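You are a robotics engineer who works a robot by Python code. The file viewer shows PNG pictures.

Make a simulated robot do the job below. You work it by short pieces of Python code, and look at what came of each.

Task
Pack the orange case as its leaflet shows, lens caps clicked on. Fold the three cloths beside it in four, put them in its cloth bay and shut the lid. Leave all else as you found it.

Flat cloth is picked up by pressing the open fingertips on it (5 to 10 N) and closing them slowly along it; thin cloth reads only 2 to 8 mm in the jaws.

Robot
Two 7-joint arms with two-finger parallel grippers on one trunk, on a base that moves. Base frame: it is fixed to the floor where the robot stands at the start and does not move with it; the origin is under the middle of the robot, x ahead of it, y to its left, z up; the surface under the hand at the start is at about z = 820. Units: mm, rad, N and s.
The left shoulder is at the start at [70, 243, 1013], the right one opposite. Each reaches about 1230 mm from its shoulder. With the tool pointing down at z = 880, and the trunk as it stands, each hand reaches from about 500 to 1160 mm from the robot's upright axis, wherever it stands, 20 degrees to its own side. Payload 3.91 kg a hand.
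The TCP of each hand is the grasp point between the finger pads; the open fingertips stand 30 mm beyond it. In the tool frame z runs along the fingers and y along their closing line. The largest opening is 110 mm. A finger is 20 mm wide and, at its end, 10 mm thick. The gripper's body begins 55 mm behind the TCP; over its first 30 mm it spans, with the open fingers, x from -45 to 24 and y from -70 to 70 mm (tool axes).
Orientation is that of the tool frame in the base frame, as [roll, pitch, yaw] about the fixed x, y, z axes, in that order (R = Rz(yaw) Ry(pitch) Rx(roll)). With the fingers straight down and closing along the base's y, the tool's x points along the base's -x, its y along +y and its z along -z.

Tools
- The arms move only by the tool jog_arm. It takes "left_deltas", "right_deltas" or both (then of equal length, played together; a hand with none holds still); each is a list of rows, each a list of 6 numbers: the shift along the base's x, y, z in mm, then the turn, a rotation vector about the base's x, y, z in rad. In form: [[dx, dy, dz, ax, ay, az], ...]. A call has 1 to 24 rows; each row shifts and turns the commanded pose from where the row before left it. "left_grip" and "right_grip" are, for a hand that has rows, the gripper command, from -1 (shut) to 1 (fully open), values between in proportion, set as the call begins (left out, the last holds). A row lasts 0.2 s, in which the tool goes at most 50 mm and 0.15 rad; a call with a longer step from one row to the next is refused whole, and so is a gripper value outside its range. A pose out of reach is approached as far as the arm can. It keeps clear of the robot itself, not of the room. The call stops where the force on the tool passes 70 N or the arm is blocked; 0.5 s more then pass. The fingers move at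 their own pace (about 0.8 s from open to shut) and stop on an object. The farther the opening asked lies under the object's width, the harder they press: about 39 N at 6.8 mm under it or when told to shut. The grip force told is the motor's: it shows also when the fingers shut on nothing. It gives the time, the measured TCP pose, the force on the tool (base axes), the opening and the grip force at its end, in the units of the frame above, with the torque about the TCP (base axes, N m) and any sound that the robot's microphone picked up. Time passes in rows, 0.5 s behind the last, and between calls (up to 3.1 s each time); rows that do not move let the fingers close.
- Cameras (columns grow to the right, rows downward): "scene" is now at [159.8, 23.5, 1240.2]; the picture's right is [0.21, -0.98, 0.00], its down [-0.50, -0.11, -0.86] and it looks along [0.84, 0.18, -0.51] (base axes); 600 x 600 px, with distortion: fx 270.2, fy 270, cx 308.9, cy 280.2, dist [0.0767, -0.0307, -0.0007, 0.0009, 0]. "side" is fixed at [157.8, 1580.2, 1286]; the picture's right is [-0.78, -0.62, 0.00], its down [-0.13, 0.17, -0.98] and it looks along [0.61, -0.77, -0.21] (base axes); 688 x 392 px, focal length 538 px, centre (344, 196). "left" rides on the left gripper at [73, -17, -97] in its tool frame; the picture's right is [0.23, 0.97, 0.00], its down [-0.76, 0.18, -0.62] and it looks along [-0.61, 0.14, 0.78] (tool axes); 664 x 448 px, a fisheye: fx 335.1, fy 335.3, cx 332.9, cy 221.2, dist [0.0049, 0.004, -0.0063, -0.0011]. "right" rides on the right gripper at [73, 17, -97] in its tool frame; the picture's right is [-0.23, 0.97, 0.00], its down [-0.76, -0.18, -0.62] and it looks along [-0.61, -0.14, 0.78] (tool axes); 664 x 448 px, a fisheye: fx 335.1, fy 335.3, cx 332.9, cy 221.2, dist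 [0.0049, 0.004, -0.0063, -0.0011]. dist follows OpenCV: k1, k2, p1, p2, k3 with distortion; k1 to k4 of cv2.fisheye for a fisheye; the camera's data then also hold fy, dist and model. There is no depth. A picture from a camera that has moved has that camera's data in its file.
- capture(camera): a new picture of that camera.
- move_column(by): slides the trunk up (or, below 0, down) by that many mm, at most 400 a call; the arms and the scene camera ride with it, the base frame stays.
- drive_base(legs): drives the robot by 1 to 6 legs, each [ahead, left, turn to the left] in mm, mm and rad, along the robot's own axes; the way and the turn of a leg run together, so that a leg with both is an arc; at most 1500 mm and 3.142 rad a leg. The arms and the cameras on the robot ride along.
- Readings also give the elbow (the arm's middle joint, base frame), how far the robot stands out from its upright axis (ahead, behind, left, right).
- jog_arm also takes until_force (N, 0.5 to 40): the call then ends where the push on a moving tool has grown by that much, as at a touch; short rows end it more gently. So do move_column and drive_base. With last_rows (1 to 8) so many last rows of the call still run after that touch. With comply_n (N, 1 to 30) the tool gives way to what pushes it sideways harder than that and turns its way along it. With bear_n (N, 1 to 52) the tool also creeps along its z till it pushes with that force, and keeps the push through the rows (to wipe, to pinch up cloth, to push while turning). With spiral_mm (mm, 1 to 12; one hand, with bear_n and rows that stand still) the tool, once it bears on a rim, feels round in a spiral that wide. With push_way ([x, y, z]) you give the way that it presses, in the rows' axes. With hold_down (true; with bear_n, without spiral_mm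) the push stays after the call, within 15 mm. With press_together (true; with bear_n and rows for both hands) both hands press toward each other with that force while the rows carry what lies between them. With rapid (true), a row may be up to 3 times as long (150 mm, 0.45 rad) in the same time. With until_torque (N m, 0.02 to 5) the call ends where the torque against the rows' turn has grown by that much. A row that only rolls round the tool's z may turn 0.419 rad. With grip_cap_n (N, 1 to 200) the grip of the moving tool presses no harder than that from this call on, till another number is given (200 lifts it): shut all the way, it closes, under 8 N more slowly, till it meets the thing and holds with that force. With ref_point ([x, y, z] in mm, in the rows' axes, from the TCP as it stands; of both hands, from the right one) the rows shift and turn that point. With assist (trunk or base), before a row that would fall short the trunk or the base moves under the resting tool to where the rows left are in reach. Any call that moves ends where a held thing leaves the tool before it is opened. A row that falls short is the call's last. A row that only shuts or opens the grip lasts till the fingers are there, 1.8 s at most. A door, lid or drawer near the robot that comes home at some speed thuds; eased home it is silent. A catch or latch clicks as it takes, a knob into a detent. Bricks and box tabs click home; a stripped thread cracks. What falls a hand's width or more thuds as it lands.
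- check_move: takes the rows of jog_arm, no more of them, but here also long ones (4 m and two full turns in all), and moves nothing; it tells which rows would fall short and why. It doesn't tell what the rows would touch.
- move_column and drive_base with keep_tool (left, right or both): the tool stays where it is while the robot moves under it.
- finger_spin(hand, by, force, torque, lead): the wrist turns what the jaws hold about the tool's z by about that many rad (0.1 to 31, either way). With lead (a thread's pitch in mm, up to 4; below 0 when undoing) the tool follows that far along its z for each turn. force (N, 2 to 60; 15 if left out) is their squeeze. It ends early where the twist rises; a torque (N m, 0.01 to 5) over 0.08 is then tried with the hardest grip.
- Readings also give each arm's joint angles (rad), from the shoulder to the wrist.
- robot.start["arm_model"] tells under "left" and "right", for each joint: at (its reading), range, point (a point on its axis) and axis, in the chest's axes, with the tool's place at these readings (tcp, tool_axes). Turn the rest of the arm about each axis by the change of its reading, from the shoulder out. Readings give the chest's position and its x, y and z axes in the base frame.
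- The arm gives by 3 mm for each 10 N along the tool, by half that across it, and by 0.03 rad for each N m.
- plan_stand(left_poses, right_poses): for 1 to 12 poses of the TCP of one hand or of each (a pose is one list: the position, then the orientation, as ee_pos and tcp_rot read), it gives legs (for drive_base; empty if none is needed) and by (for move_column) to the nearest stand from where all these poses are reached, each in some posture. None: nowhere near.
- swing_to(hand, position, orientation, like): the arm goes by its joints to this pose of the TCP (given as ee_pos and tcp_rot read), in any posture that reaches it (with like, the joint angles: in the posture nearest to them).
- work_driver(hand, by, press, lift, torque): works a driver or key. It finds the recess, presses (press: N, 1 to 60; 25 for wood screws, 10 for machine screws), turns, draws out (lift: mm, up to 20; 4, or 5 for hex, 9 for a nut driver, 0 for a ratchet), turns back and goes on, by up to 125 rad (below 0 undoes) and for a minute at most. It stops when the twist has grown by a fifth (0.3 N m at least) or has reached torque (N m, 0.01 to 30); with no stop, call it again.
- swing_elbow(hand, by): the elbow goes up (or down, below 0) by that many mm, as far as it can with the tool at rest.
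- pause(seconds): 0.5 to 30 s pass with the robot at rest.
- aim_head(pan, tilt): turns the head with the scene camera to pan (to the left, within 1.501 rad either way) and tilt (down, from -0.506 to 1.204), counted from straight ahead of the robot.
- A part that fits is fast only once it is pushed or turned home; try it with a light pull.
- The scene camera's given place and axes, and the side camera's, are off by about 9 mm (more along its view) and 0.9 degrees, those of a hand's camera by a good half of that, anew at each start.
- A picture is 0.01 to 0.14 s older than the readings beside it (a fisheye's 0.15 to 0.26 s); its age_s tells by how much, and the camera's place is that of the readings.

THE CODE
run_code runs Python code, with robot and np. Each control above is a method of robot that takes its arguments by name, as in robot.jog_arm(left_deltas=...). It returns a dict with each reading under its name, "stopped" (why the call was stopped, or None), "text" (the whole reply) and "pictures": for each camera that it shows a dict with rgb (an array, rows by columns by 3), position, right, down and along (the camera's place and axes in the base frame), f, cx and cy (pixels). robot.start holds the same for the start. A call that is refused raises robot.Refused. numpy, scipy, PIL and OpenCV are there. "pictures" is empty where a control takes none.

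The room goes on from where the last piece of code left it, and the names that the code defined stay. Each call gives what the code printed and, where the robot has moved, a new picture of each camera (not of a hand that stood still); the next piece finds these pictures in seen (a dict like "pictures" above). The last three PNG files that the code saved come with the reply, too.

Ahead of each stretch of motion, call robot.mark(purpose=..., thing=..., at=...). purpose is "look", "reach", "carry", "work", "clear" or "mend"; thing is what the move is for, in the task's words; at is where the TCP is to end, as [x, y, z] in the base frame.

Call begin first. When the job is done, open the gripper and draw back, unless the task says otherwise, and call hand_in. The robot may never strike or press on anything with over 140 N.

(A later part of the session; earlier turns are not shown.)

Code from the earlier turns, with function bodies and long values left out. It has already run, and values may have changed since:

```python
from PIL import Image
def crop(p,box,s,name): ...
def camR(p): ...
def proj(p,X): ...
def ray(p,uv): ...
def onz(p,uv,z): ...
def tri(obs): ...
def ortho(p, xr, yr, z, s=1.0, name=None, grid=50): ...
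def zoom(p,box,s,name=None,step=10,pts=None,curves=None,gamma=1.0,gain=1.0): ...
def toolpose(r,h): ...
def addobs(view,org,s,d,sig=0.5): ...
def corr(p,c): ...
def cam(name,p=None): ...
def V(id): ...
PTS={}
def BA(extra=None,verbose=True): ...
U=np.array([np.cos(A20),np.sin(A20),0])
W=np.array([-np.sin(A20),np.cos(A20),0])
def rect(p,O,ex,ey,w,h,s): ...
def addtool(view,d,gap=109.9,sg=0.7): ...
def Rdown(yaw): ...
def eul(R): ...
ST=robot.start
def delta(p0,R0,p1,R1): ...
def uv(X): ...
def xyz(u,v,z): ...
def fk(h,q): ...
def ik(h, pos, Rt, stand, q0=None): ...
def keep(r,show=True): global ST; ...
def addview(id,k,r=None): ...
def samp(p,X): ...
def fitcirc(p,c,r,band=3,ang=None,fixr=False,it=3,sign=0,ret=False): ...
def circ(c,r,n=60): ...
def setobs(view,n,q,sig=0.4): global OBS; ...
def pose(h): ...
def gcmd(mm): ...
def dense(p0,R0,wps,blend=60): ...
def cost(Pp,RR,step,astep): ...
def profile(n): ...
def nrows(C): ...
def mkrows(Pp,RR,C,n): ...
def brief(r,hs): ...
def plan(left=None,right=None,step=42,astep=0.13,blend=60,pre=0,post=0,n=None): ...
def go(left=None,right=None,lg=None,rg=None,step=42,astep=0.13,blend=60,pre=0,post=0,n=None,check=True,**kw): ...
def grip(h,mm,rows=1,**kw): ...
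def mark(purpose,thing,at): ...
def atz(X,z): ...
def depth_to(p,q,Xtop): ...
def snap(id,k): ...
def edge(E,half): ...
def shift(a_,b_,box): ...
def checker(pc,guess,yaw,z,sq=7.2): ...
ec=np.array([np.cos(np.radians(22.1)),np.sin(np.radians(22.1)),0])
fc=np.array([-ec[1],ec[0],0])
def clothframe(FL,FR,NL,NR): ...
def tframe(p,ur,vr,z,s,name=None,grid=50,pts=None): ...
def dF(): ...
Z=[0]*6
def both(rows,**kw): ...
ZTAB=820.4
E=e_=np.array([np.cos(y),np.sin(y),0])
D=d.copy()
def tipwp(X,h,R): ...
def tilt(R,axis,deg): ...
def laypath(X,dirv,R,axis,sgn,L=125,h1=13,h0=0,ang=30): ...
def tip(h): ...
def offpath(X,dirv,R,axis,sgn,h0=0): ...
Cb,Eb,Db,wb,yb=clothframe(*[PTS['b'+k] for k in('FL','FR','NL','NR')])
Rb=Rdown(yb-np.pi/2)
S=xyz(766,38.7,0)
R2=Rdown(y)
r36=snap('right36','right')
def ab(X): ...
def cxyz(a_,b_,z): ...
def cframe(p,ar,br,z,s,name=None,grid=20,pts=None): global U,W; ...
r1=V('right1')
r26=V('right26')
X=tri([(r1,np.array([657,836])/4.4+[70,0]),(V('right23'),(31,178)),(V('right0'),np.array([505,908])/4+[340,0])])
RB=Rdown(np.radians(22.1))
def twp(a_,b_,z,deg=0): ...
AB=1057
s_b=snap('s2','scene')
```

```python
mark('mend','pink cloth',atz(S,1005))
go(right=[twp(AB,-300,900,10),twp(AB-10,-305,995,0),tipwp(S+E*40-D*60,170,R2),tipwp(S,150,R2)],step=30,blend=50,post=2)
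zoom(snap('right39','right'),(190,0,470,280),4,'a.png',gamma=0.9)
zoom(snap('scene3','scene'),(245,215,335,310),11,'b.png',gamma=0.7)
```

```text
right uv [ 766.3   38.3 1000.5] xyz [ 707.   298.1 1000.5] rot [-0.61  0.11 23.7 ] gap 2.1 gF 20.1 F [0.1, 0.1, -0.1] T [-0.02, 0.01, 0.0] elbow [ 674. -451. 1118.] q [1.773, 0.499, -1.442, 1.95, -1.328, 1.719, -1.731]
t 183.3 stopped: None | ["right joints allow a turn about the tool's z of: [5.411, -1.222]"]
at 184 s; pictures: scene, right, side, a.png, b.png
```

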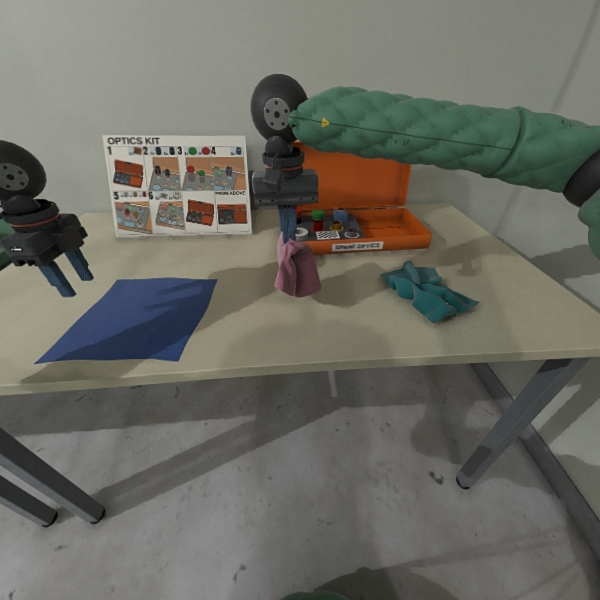

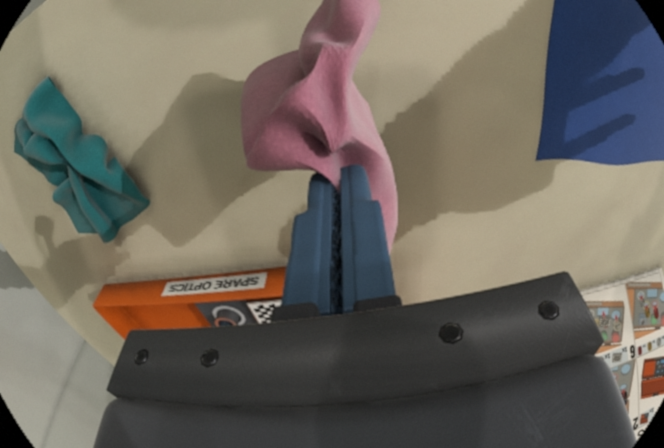

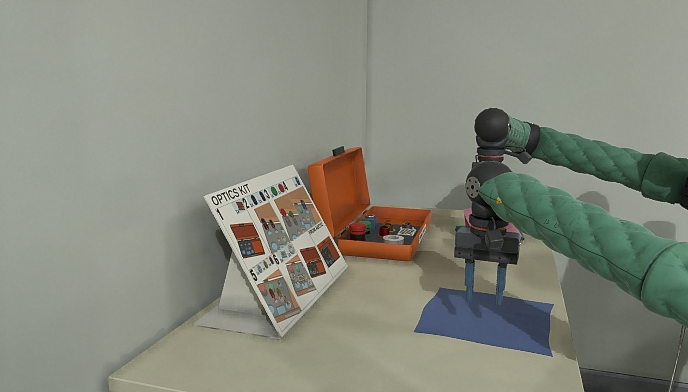

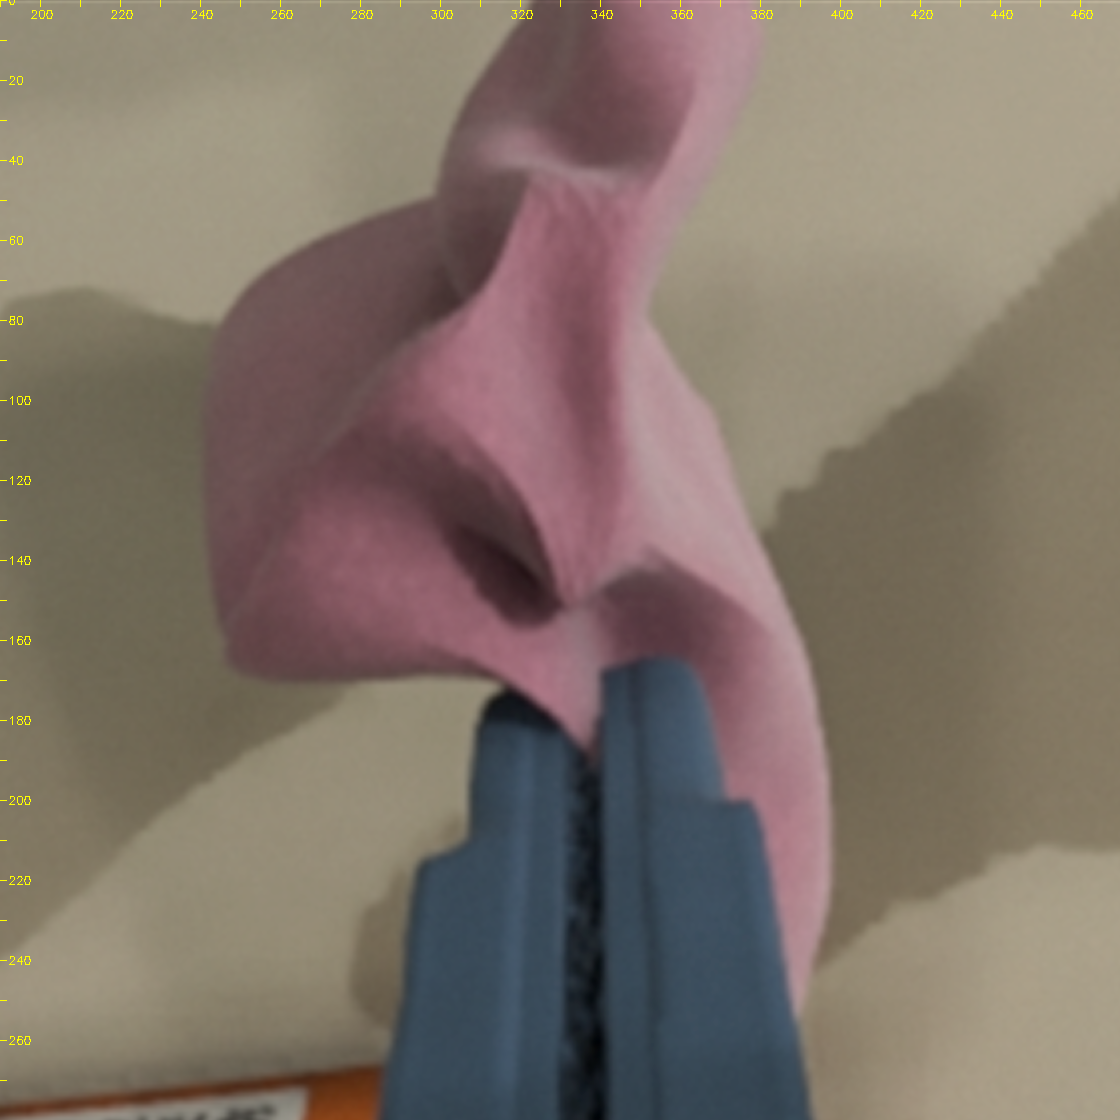

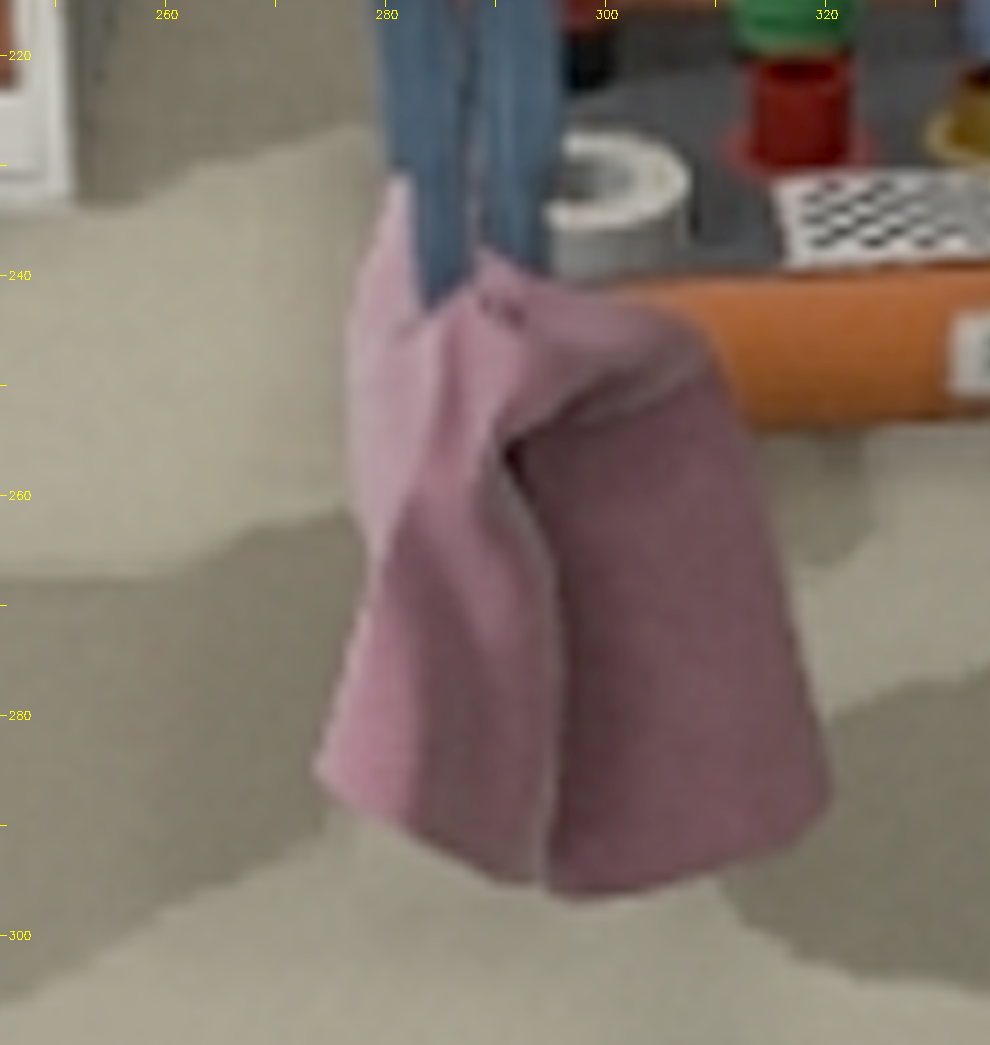

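```python
S0=S-D*10
go(right=[tipwp(S0-D*25,118,R2),tipwp(S0+D*25,60,tilt(R2,E,-10)),tipwp(S0+D*105,16,tilt(R2,E,-15))],step=20,blend=30)
T_=tip('right')
go(right=[tipwp(T_+D*15,35,tilt(R2,E,-10)),tipwp(T_-D*45,120,R2)],rg=30,pre=2,step=25,blend=20,post=1)
r40=snap('right40','right'); s4=snap('scene4','scene')
Image.fromarray(np.hstack([tframe(q,(650,880),(-50,200),822,3.2) for q in(r40,s4)])).save('a.png')
zoom(r40,(130,0,480,300),4,'b.png',gamma=0.9)
```

```text
right uv [758.2 141.1 864.5] xyz [664.2 391.9 864.5] rot [-14.59  -0.11  24.38] gap 2.1 gF 19.9 F [0.0, -0.1, 0.0] T [0.0, 0.01, 0.01] elbow [ 719. -313. 1109.] q [1.759, 0.232, -1.688, 1.848, -1.438, 1.702, -1.623]
t 186.8 stopped: None | ["right joints allow a turn about the tool's z of: [5.061, -1.222]"]
right uv [762.1  89.1 971.6] xyz [685.7 344.4 971.6] rot [-0.32  0.29 24.1 ] gap 30.1 gF 0.1 F [0.1, 0.1, 0.0] T [-0.02, 0.03, 0.0] elbow [ 690. -409. 1128.] q [1.794, 0.415, -1.518, 1.922, -1.335, 1.635, -1.698]
t 189.3 stopped: None | ["right joints allow a turn about the tool's z of: [5.411, -1.222]"]
at 189 s; pictures: scene, right, side, a.png, b.png
```

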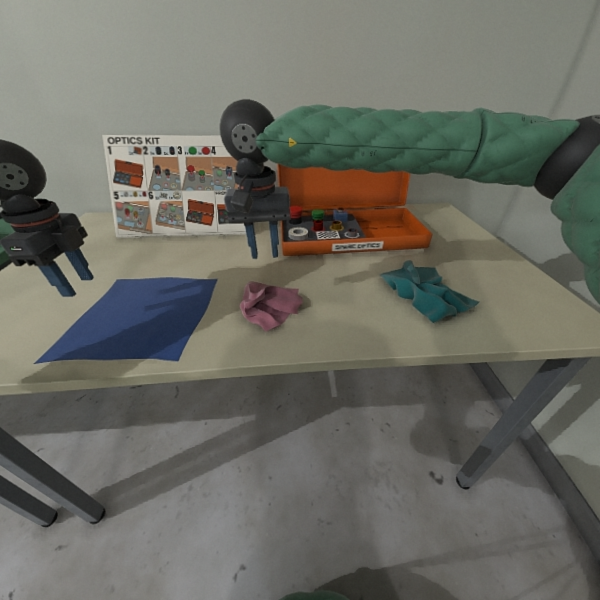

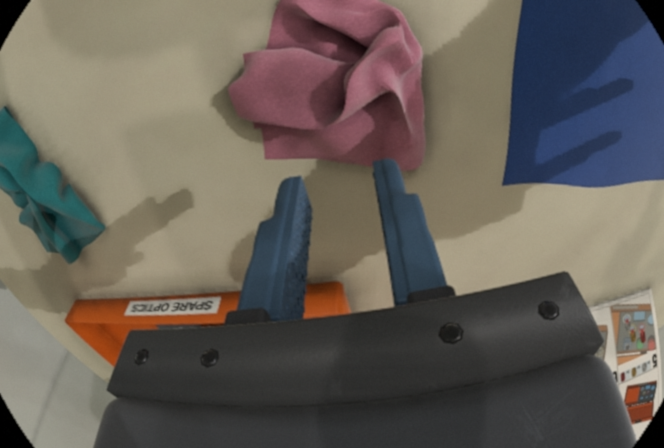

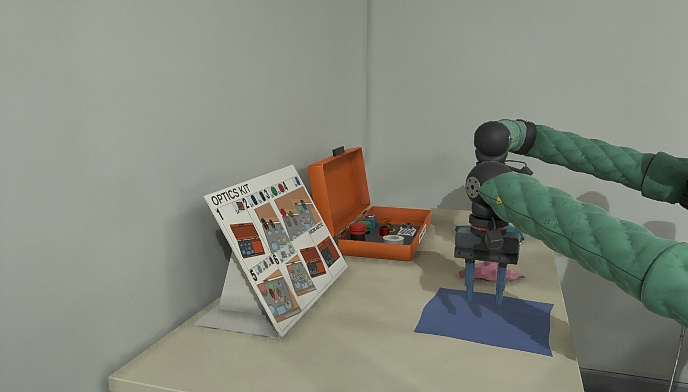

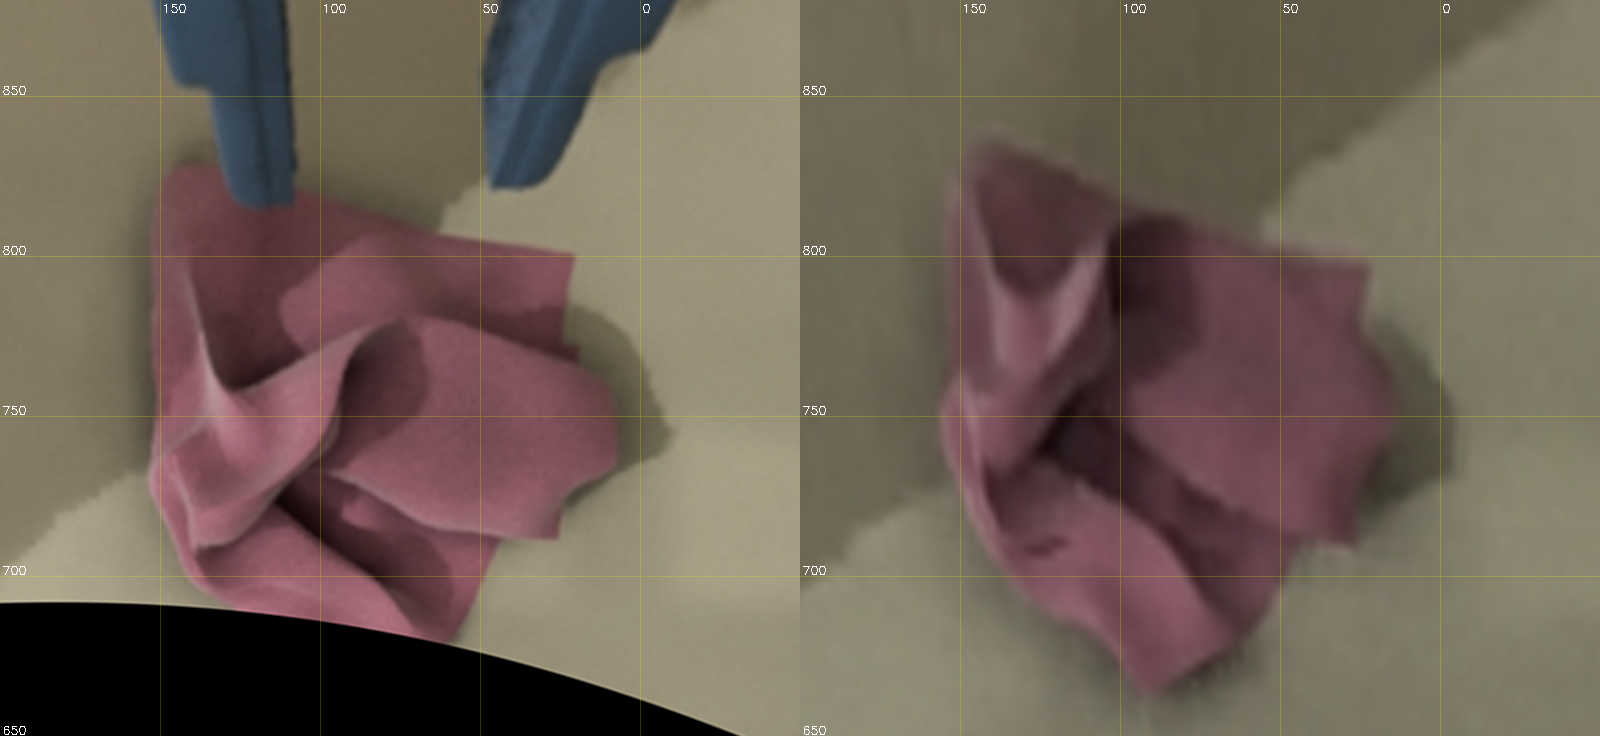

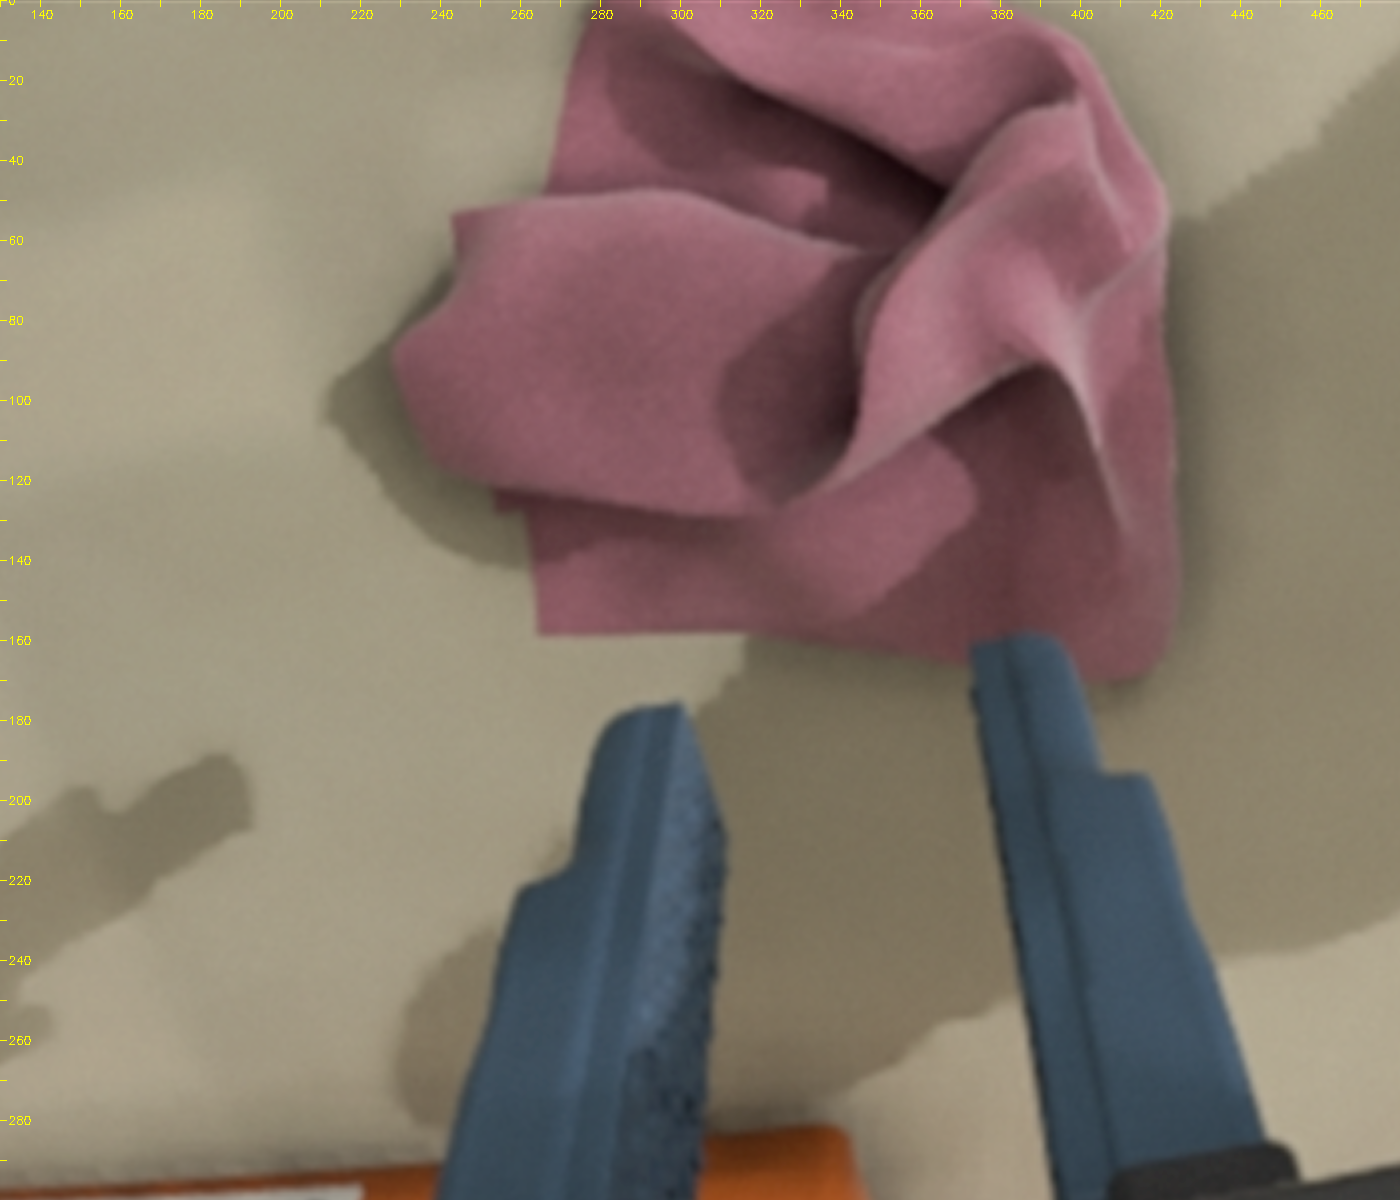

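```python
mark('reach','blue cloth',atz(Cb-95*Db,852))
go(right=[(atz(Cb-96*Db,925),Rb)],rg=42,astep=0.145,post=2)
l17=snap('left17','left'); r41=snap('right41','right')
pp=[PTS['b'+k] for k in('FL','FR','NL','NR')]+[pose('left')[0],pose('right')[0]]
Image.fromarray(np.hstack([tframe(q,(570,910),(190,530),819,2.4,pts=pp) for q in(l17,r41)])).save('a.png')
```

```text
right uv [731.3 264.6 924.9] xyz [596.7 498.8 924.9] rot [  0.21  -0.4  -73.03] gap 42.0 gF 0.0 F [-0.1, 0.0, 0.0] T [-0.06, -0.02, 0.05] elbow [ 713. -237. 1170.] q [1.869, 0.093, -1.667, 1.752, -1.302, 1.459, 0.108]
t 192.7 stopped: None | ["right joints allow a turn about the tool's z of: [3.491, -3.142]"]
at 193 s; pictures: scene, right, side, a.png
```

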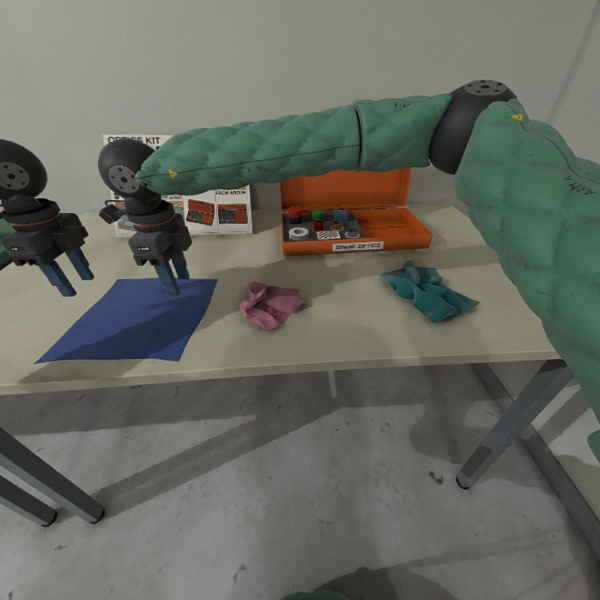

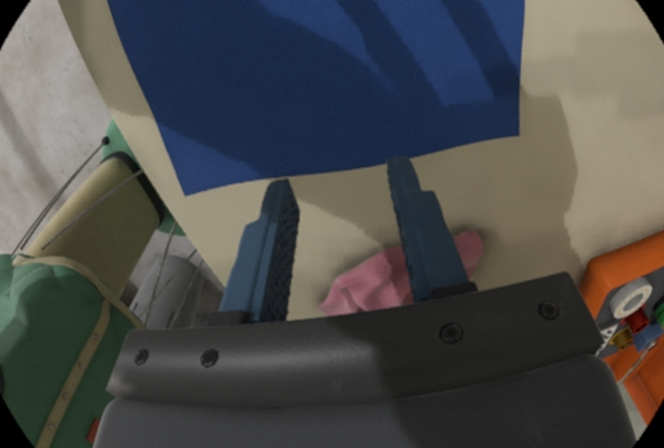

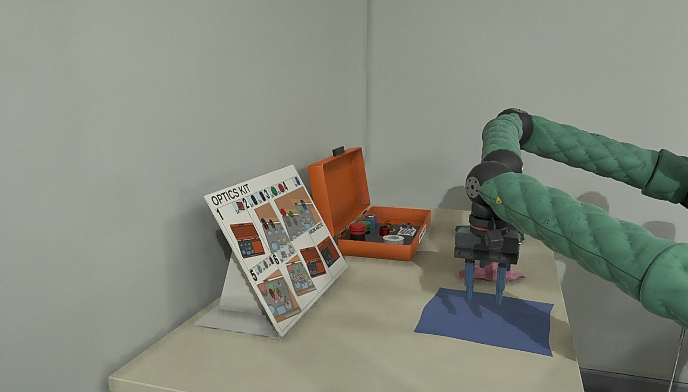

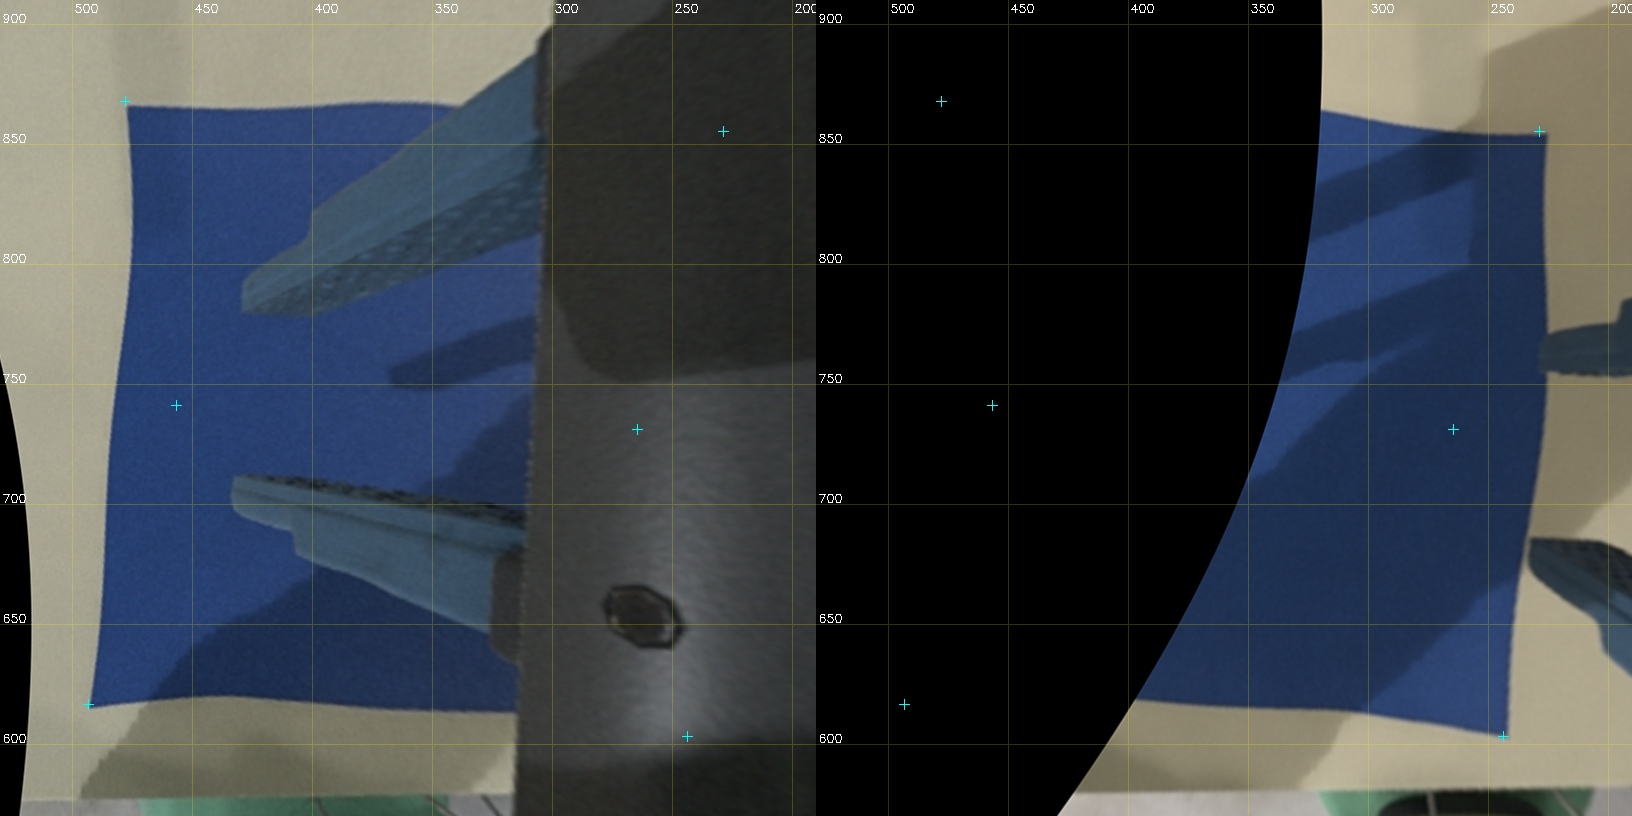

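```python
def touch(hs,n=7,press=2.8,st=2):
    rows=[[0,0,-st,0,0,0]]*n+[[0,0,-press,0,0,0],Z]
    r=keep(robot.jog_arm(**{h+'_deltas':rows for h in hs},until_force=3,last_rows=2),False); brief(r,hs); return r
def pinch(hs,rows=8,cap=7.5):
    r=keep(robot.jog_arm(**{h+'_deltas':[Z]*rows for h in hs},**{h+'_grip':-1 for h in hs},grip_cap_n=cap),False); brief(r,hs); return r
LR=['left','right']
PL=xyz(742,455,0); PR=xyz(731.5,261,0)
go(left=[(atz(PL,860),Rb)],right=[(atz(PR,860),Rb)],step=28)
r=touch(LR); assert all(3.5<r[h+'_ft_force'][2]<12 for h in LR)
mark('work','blue cloth',atz((PL+PR)/2,851))
r=pinch(LR); assert all(1<r[h+'_finger_gap']<4 for h in LR)
PL=pose('left')[0];PR=pose('right')[0]
go(left=[tipwp(PL,122,Rb),tipwp(PL+100*Eb,127,Rb)],right=[tipwp(PR,122,Rb),tipwp(PR+100*Eb,127,Rb)],step=22,blend=45,post=1)
zoom(snap('s','scene'),(20,190,260,360),5,'b.png');
```

```text
left uv [741.7 455.5 860. ] xyz [541.2 681.7 860. ] rot [ -0.09   0.   -73.09] gap 42.0 gF 0.2 F [-0.4, 0.0, 0.4] T [0.0, -0.04, 0.0] elbow [ 359.  779. 1011.] q [1.518, 1.337, -1.419, 2.128, 1.604, -1.662, -0.829]
right uv [731.5 261.1 859.5] xyz [598.1 495.6 859.5] rot [  0.32   0.   -72.91] gap 42.0 gF 0.1 F [-0.1, 0.2, 0.6] T [-0.08, -0.01, 0.05] elbow [ 722. -238. 1134.] q [1.805, 0.094, -1.723, 1.778, -1.381, 1.398, 0.127]
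t 193.9 stopped: None | ["left joints allow a turn about the tool's z of: [2.094, -3.84]", "right joints allow a turn about the tool's z of: [3.316, -3.142]"]
left uv [741.4 454.7 851.3] xyz [541.2 680.9 851.3] rot [ -0.02   0.11 -73.09] gap 42.0 gF 0.3 F [0.4, 1.0, 5.7] T [0.01, -0.05, -0.03] elbow [ 358.  779. 1008.] q [1.504, 1.337, -1.421, 2.129, 1.592, -1.649, -0.829]
right uv [731.4 260.9 851.4] xyz [598.1 495.3 851.4] rot [  0.21   0.   -72.91] gap 42.0 gF 0.1 F [0.5, 0.7, 6.0] T [0.0, 0.04, -0.01] elbow [ 722. -237. 1132.] q [1.805, 0.091, -1.737, 1.777, -1.381, 1.382, 0.126]
t 196.1 stopped: None | ["left joints allow a turn about the tool's z of: [2.094, -3.84]", "right joints allow a turn about the tool's z of: [3.316, -3.142]", 'a touch in row 6; it went on from row 8']
left uv [741.6 454.7 851.3] xyz [541.4 680.9 851.3] rot [  0.21   0.11 -73.09] gap 2.1 gF 8.3 F [0.3, 0.4, 6.6] T [0.05, -0.02, -0.01] elbow [ 358.  779. 1007.] q [1.503, 1.337, -1.419, 2.129, 1.59, -1.648, -0.829]
right uv [731.8 261.  851.4] xyz [598.4 495.5 851.4] rot [ -0.02   0.   -72.8 ] gap 2.1 gF 21.6 F [-0.1, -0.5, 6.0] T [0.0, -0.01, 0.0] elbow [ 722. -237. 1131.] q [1.803, 0.091, -1.735, 1.775, -1.377, 1.384, 0.122]
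t 200.5 stopped: None | ["left joints allow a turn about the tool's z of: [2.094, -3.84]", "right joints allow a turn about the tool's z of: [3.316, -3.142]"]
left uv [841.7 450.2 974.7] xyz [637.  710.9 974.7] rot [ -0.32  -0.17 -72.69] gap 2.1 gF 8.8 F [-0.2, -0.1, -0.2] T [-0.03, -0.05, 0.0] elbow [ 451.  740. 1035.] q [1.62, 1.148, -1.321, 1.864, 1.672, -1.843, -0.883]
right uv [831.7 256.1 974.7] xyz [694.  525.1 974.7] rot [ -0.09   0.11 -72.8 ] gap 2.1 gF 21.7 F [-0.4, 0.2, -0.3] T [0.02, -0.05, 0.0] elbow [ 711. -237. 1177.] q [1.881, 0.093, -1.644, 1.532, -1.267, 1.534, -0.103]
t 203.4 stopped: None | ["left joints allow a turn about the tool's z of: [2.094, -3.84]", "right joints allow a turn about the tool's z of: [3.665, -2.793]"]
at 204 s; pictures: scene, right, left, side, b.png
```

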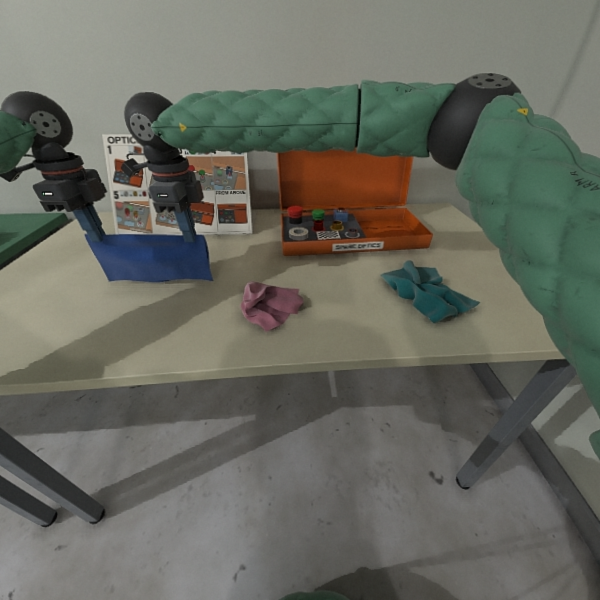

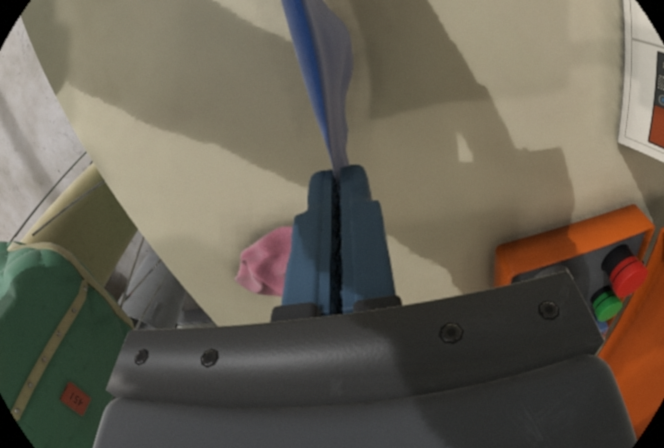

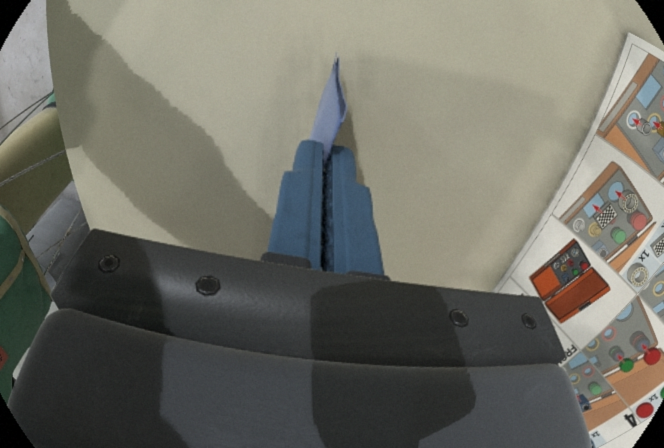

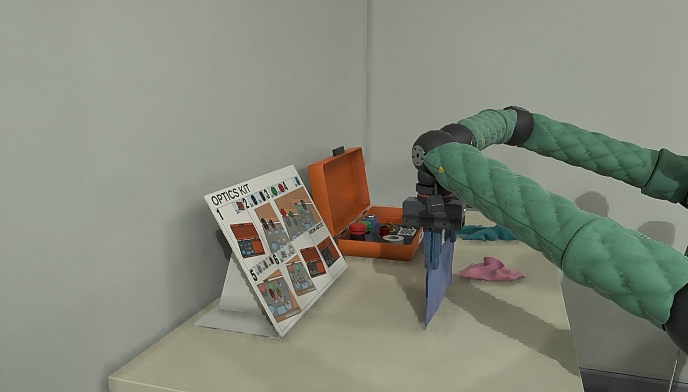

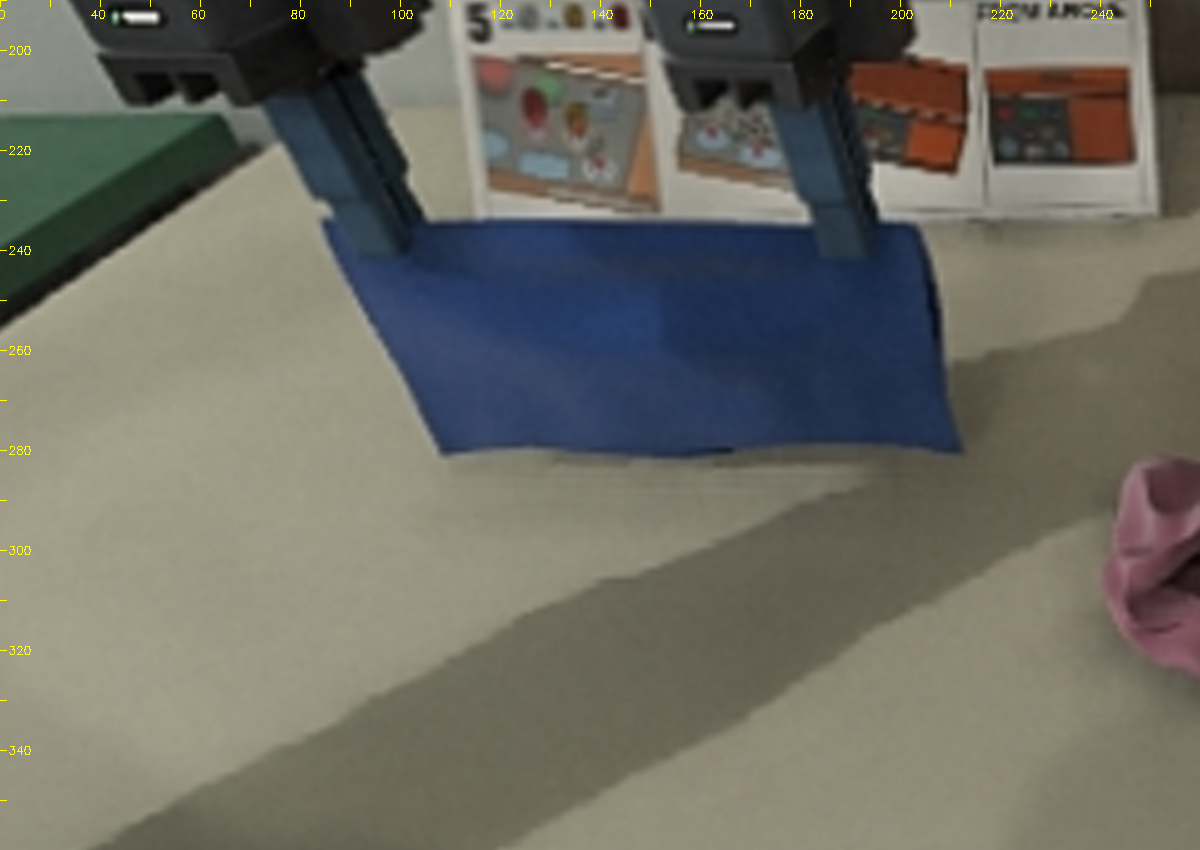

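```python
PL=pose('left')[0];PR=pose('right')[0]
go(left=laypath(PL,-Eb,Rb,Db,-1),right=laypath(PR,-Eb,Rb,Db,-1),step=18,blend=30)
TL_,TR_=tip('left'),tip('right')
mark('clear','blue cloth',atz((TL_+TR_)/2,925))
go(left=offpath(TL_,-Eb,Rb,Db,-1),right=offpath(TR_,-Eb,Rb,Db,-1),lg=20,rg=20,pre=2,step=18,blend=15,post=2)
Image.fromarray(np.hstack([tframe(snap('s',h),(620,880),(190,530),822,2.4) for h in('left','right')])).save('a.png')
```

```text
left uv [701.6 457.1 859.4] xyz [503.  669.5 859.4] rot [ 29.89  -0.11 -72.8 ] gap 2.1 gF 8.7 F [-0.8, 0.4, -0.9] T [-0.09, -0.16, -0.08] elbow [ 239.  803. 1014.] q [1.424, 1.564, -1.381, 2.398, 1.211, -1.237, -0.723]
right uv [692.  263.  859.1] xyz [560.3 483.8 859.1] rot [ 30.11   0.17 -73.32] gap 2.1 gF 21.5 F [-0.2, 0.4, 0.0] T [0.01, 0.01, 0.0] elbow [ 696. -190. 1213.] q [1.969, 0.003, -1.847, 1.998, -1.803, 1.396, 0.515]
t 207.0 stopped: None | ["left joints allow a turn about the tool's z of: [2.269, -3.665]", "right joints allow a turn about the tool's z of: [2.793, -3.491]"]
left uv [696.5 457.6 930.9] xyz [498.  668.2 930.9] rot [  0.32  -0.11 -73.37] gap 19.9 gF 0.1 F [-0.3, 0.1, -0.2] T [-0.02, -0.04, 0.0] elbow [ 330.  788. 1022.] q [1.578, 1.391, -1.325, 2.201, 1.71, -1.766, -0.803]
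right uv [686.6 263.1 930.8] xyz [555.2 482.1 930.8] rot [  0.02  -0.11 -72.69] gap 19.9 gF 0.1 F [0.0, -0.1, -0.4] T [0.02, 0.0, -0.01] elbow [ 710. -239. 1176.] q [1.883, 0.096, -1.644, 1.836, -1.288, 1.449, 0.185]
t 209.6 stopped: None | ["left joints allow a turn about the tool's z of: [2.094, -3.665]", "right joints allow a turn about the tool's z of: [3.316, -3.142]"]
at 210 s; pictures: scene, right, left, side, a.png
```

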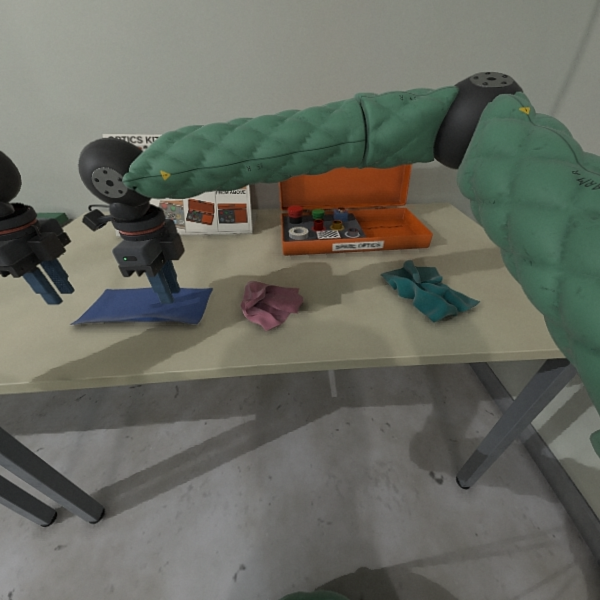

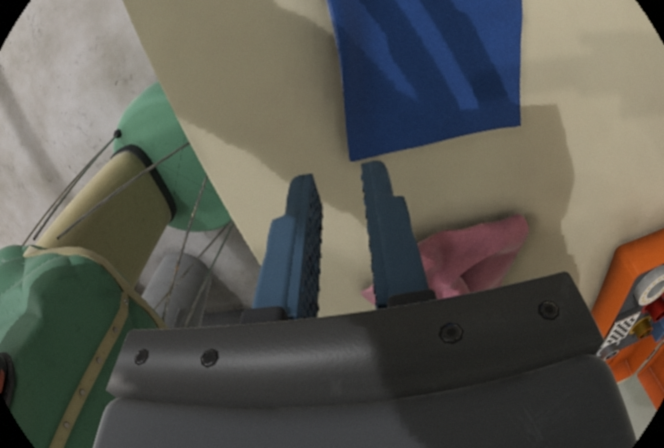

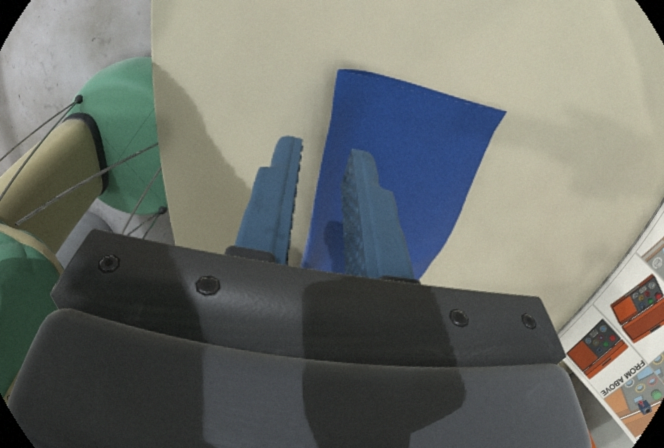

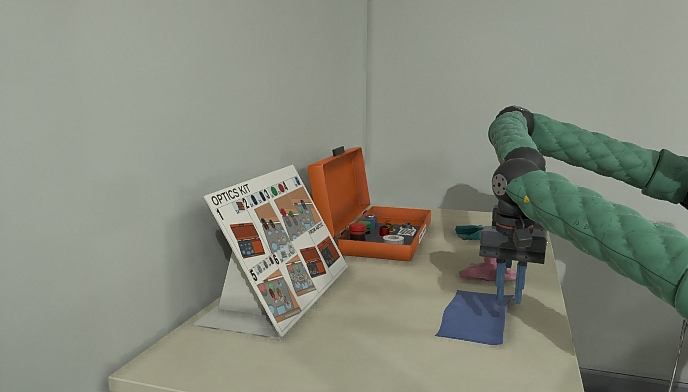

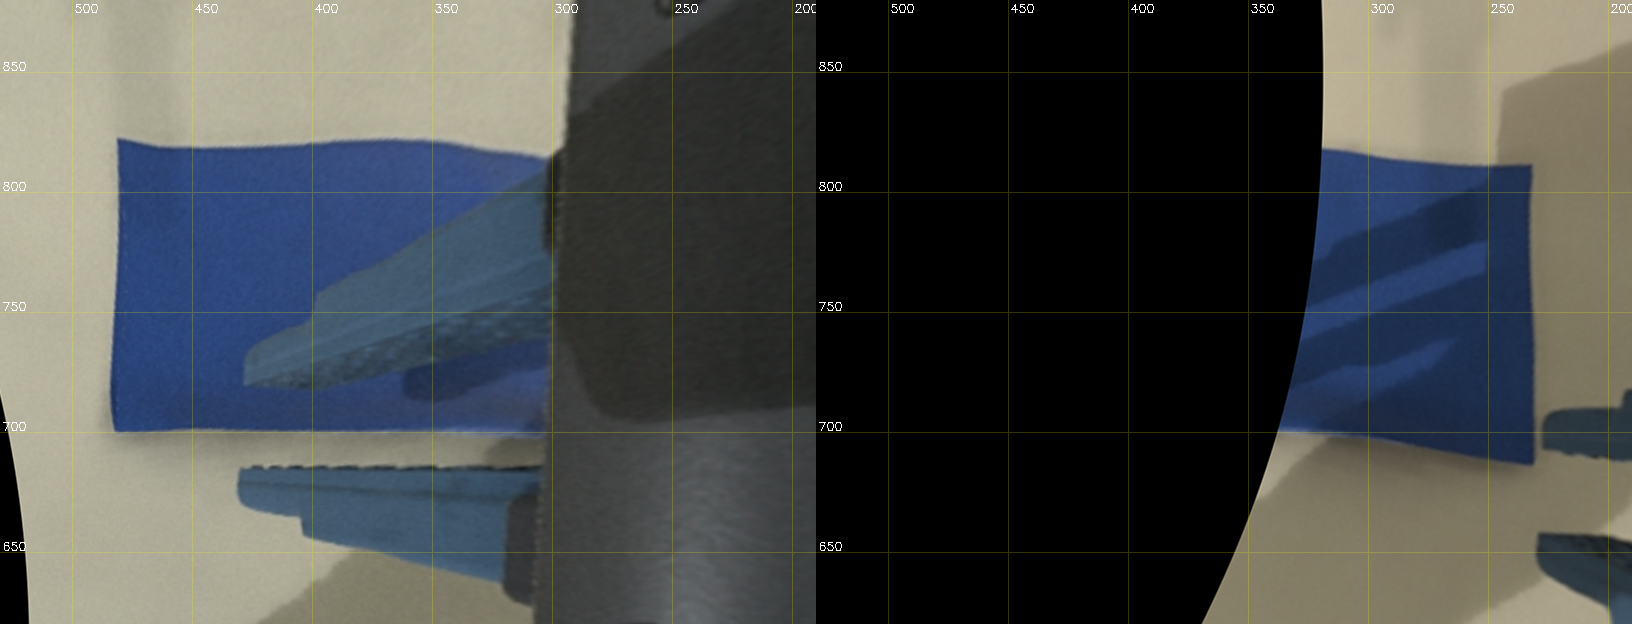

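```python
R3=Rdown(yb)
PL=xyz(760.5,455,0); PR=xyz(750,262,0)
mark('reach','blue cloth',atz(PL,852))
go(left=[(atz(PL,895),R3),atz(PL,865)],right=[(atz(PR,895),R3)],lg=36,rg=36,astep=0.145,blend=15)
r=touch(['left'],n=8,press=3.2); assert 3.5<r['left_ft_force'][2]<12
l18=snap('left18','left')
mark('work','blue cloth',atz(PL,852))
r=pinch(['left'])
l19=snap('left19','left'); r42=snap('right42','right')
Image.fromarray(np.hstack([tframe(l18,(660,860),(340,520),822,3),tframe(l19,(660,860),(340,520),822,3),tframe(r42,(660,860),(200,380),822,3)])).save('a.png')
```

```text
left uv [760.3 455.  864.6] xyz [558.8 687.6 864.6] rot [-0.02  0.17 17.22] gap 36.0 gF 0.2 F [2.3, 1.6, -5.3] T [-0.22, 0.31, 0.0] elbow [ 375.  775. 1010.] q [1.511, 1.306, -1.403, 2.087, 1.604, -1.676, 0.737]
right uv [750.1 262.3 895.4] xyz [615.2 503.  895.4] rot [-0.09  0.17 16.82] gap 36.0 gF 0.1 F [0.0, 0.1, -0.2] T [0.03, 0.0, -0.04] elbow [ 728. -243. 1102.] q [1.735, 0.103, -1.592, 1.73, -1.417, 1.538, -1.468]
t 212.8 stopped: None | ["left joints allow a turn about the tool's z of: [3.665, -2.269]", "right joints allow a turn about the tool's z of: [5.061, -1.396]"]
left uv [760.7 454.5 852.2] xyz [559.4 687.3 852.2] rot [-0.02  0.17 17.22] gap 36.0 gF 0.0 F [0.3, 0.4, 0.9] T [-0.03, 0.04, -0.01] elbow [ 375.  775. 1006.] q [1.492, 1.307, -1.407, 2.087, 1.59, -1.658, 0.735]
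t 215.2 stopped: None | ["left joints allow a turn about the tool's z of: [3.665, -2.269]", 'a touch in row 9; it went on from row 10']
Traceback (most recent call last):
  File "code88", line 5, in <module>
    r=touch(['left'],n=8,press=3.2); assert 3.5<r['left_ft_force'][2]<12
                                            ^^^^^^^^^^^^^^^^^^^^^^^^^^^^
AssertionError
at 215 s; pictures: scene, right, left, side
```

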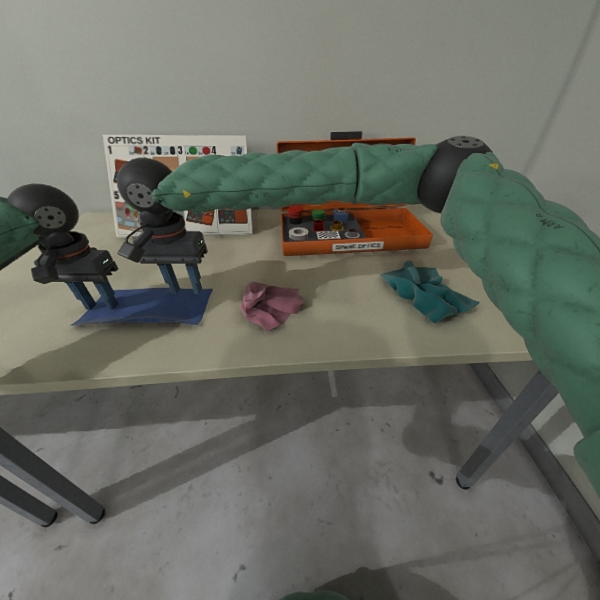

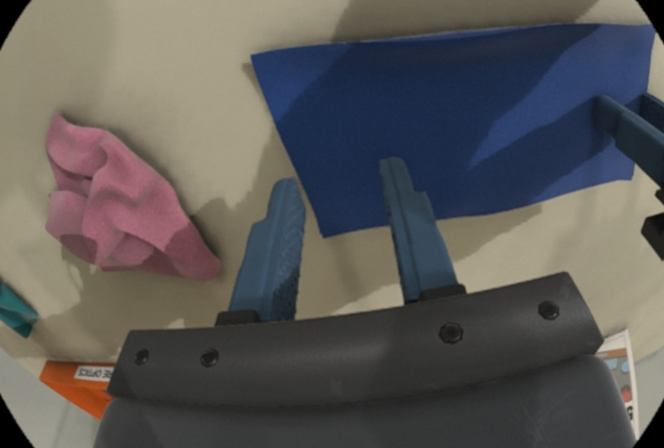

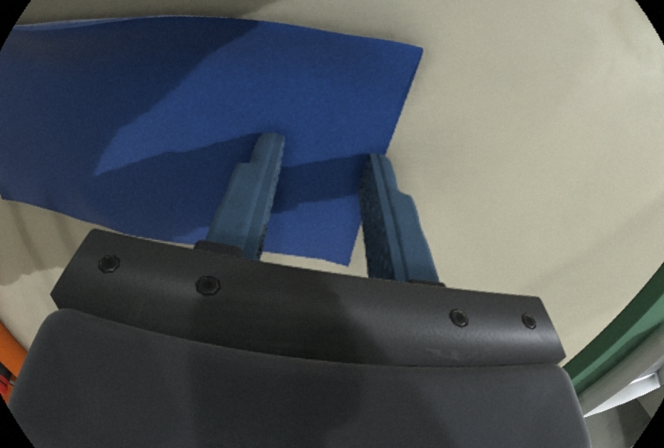

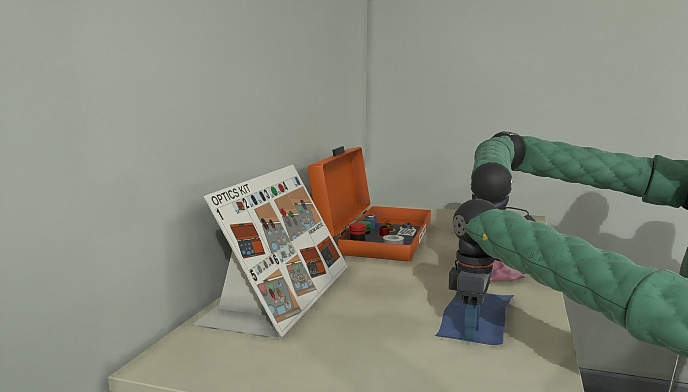

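```python
import inspect
print(pose('left'),pose('right'))
```

```text
(array([559.4, 687.3, 852.2]), array([[-0.96, -0.3 , -0.  ],
       [-0.3 ,  0.96, -0.  ],
       [ 0.  , -0.  , -1.  ]])) (array([615.2, 503. , 895. ]), array([[-0.96, -0.29, -0.  ],
       [-0.29,  0.96, -0.  ],
       [ 0.  , -0.  , -1.  ]]))
at 215 s; pictures: none, as the robot has not moved
```

```python
pl=snap('l0','left'); pr=snap('r0','right'); ps=snap('s0','scene'); pd=snap('d0','side')
Image.fromarray(np.hstack([pl['rgb'],pr['rgb']])).save('a.png')
zoom(ps,(60,150,560,450),2.4,'b.png',step=0)
def ftips(h):
    p,R=pose(h); g=ST[h+'_finger_gap']
    return [p+R@np.array([sx*10,sy*(g/2+d),30]) for sx in(-1,1) for sy in(-1,1) for d in (0,10)]
i1=tframe(pl,(660,860),(380,540),ZTAB+2,3.5,pts=ftips('left'),grid=20)
i2=tframe(pr,(660,860),(180,340),ZTAB+2,3.5,pts=[atz(x,ZTAB+2) for x in ftips('right')],grid=20)
Image.fromarray(np.hstack([i1,i2])).save('c.png')
print(ZTAB)
```

```text
820.4
at 215 s; pictures: a.png, b.png, c.png
```

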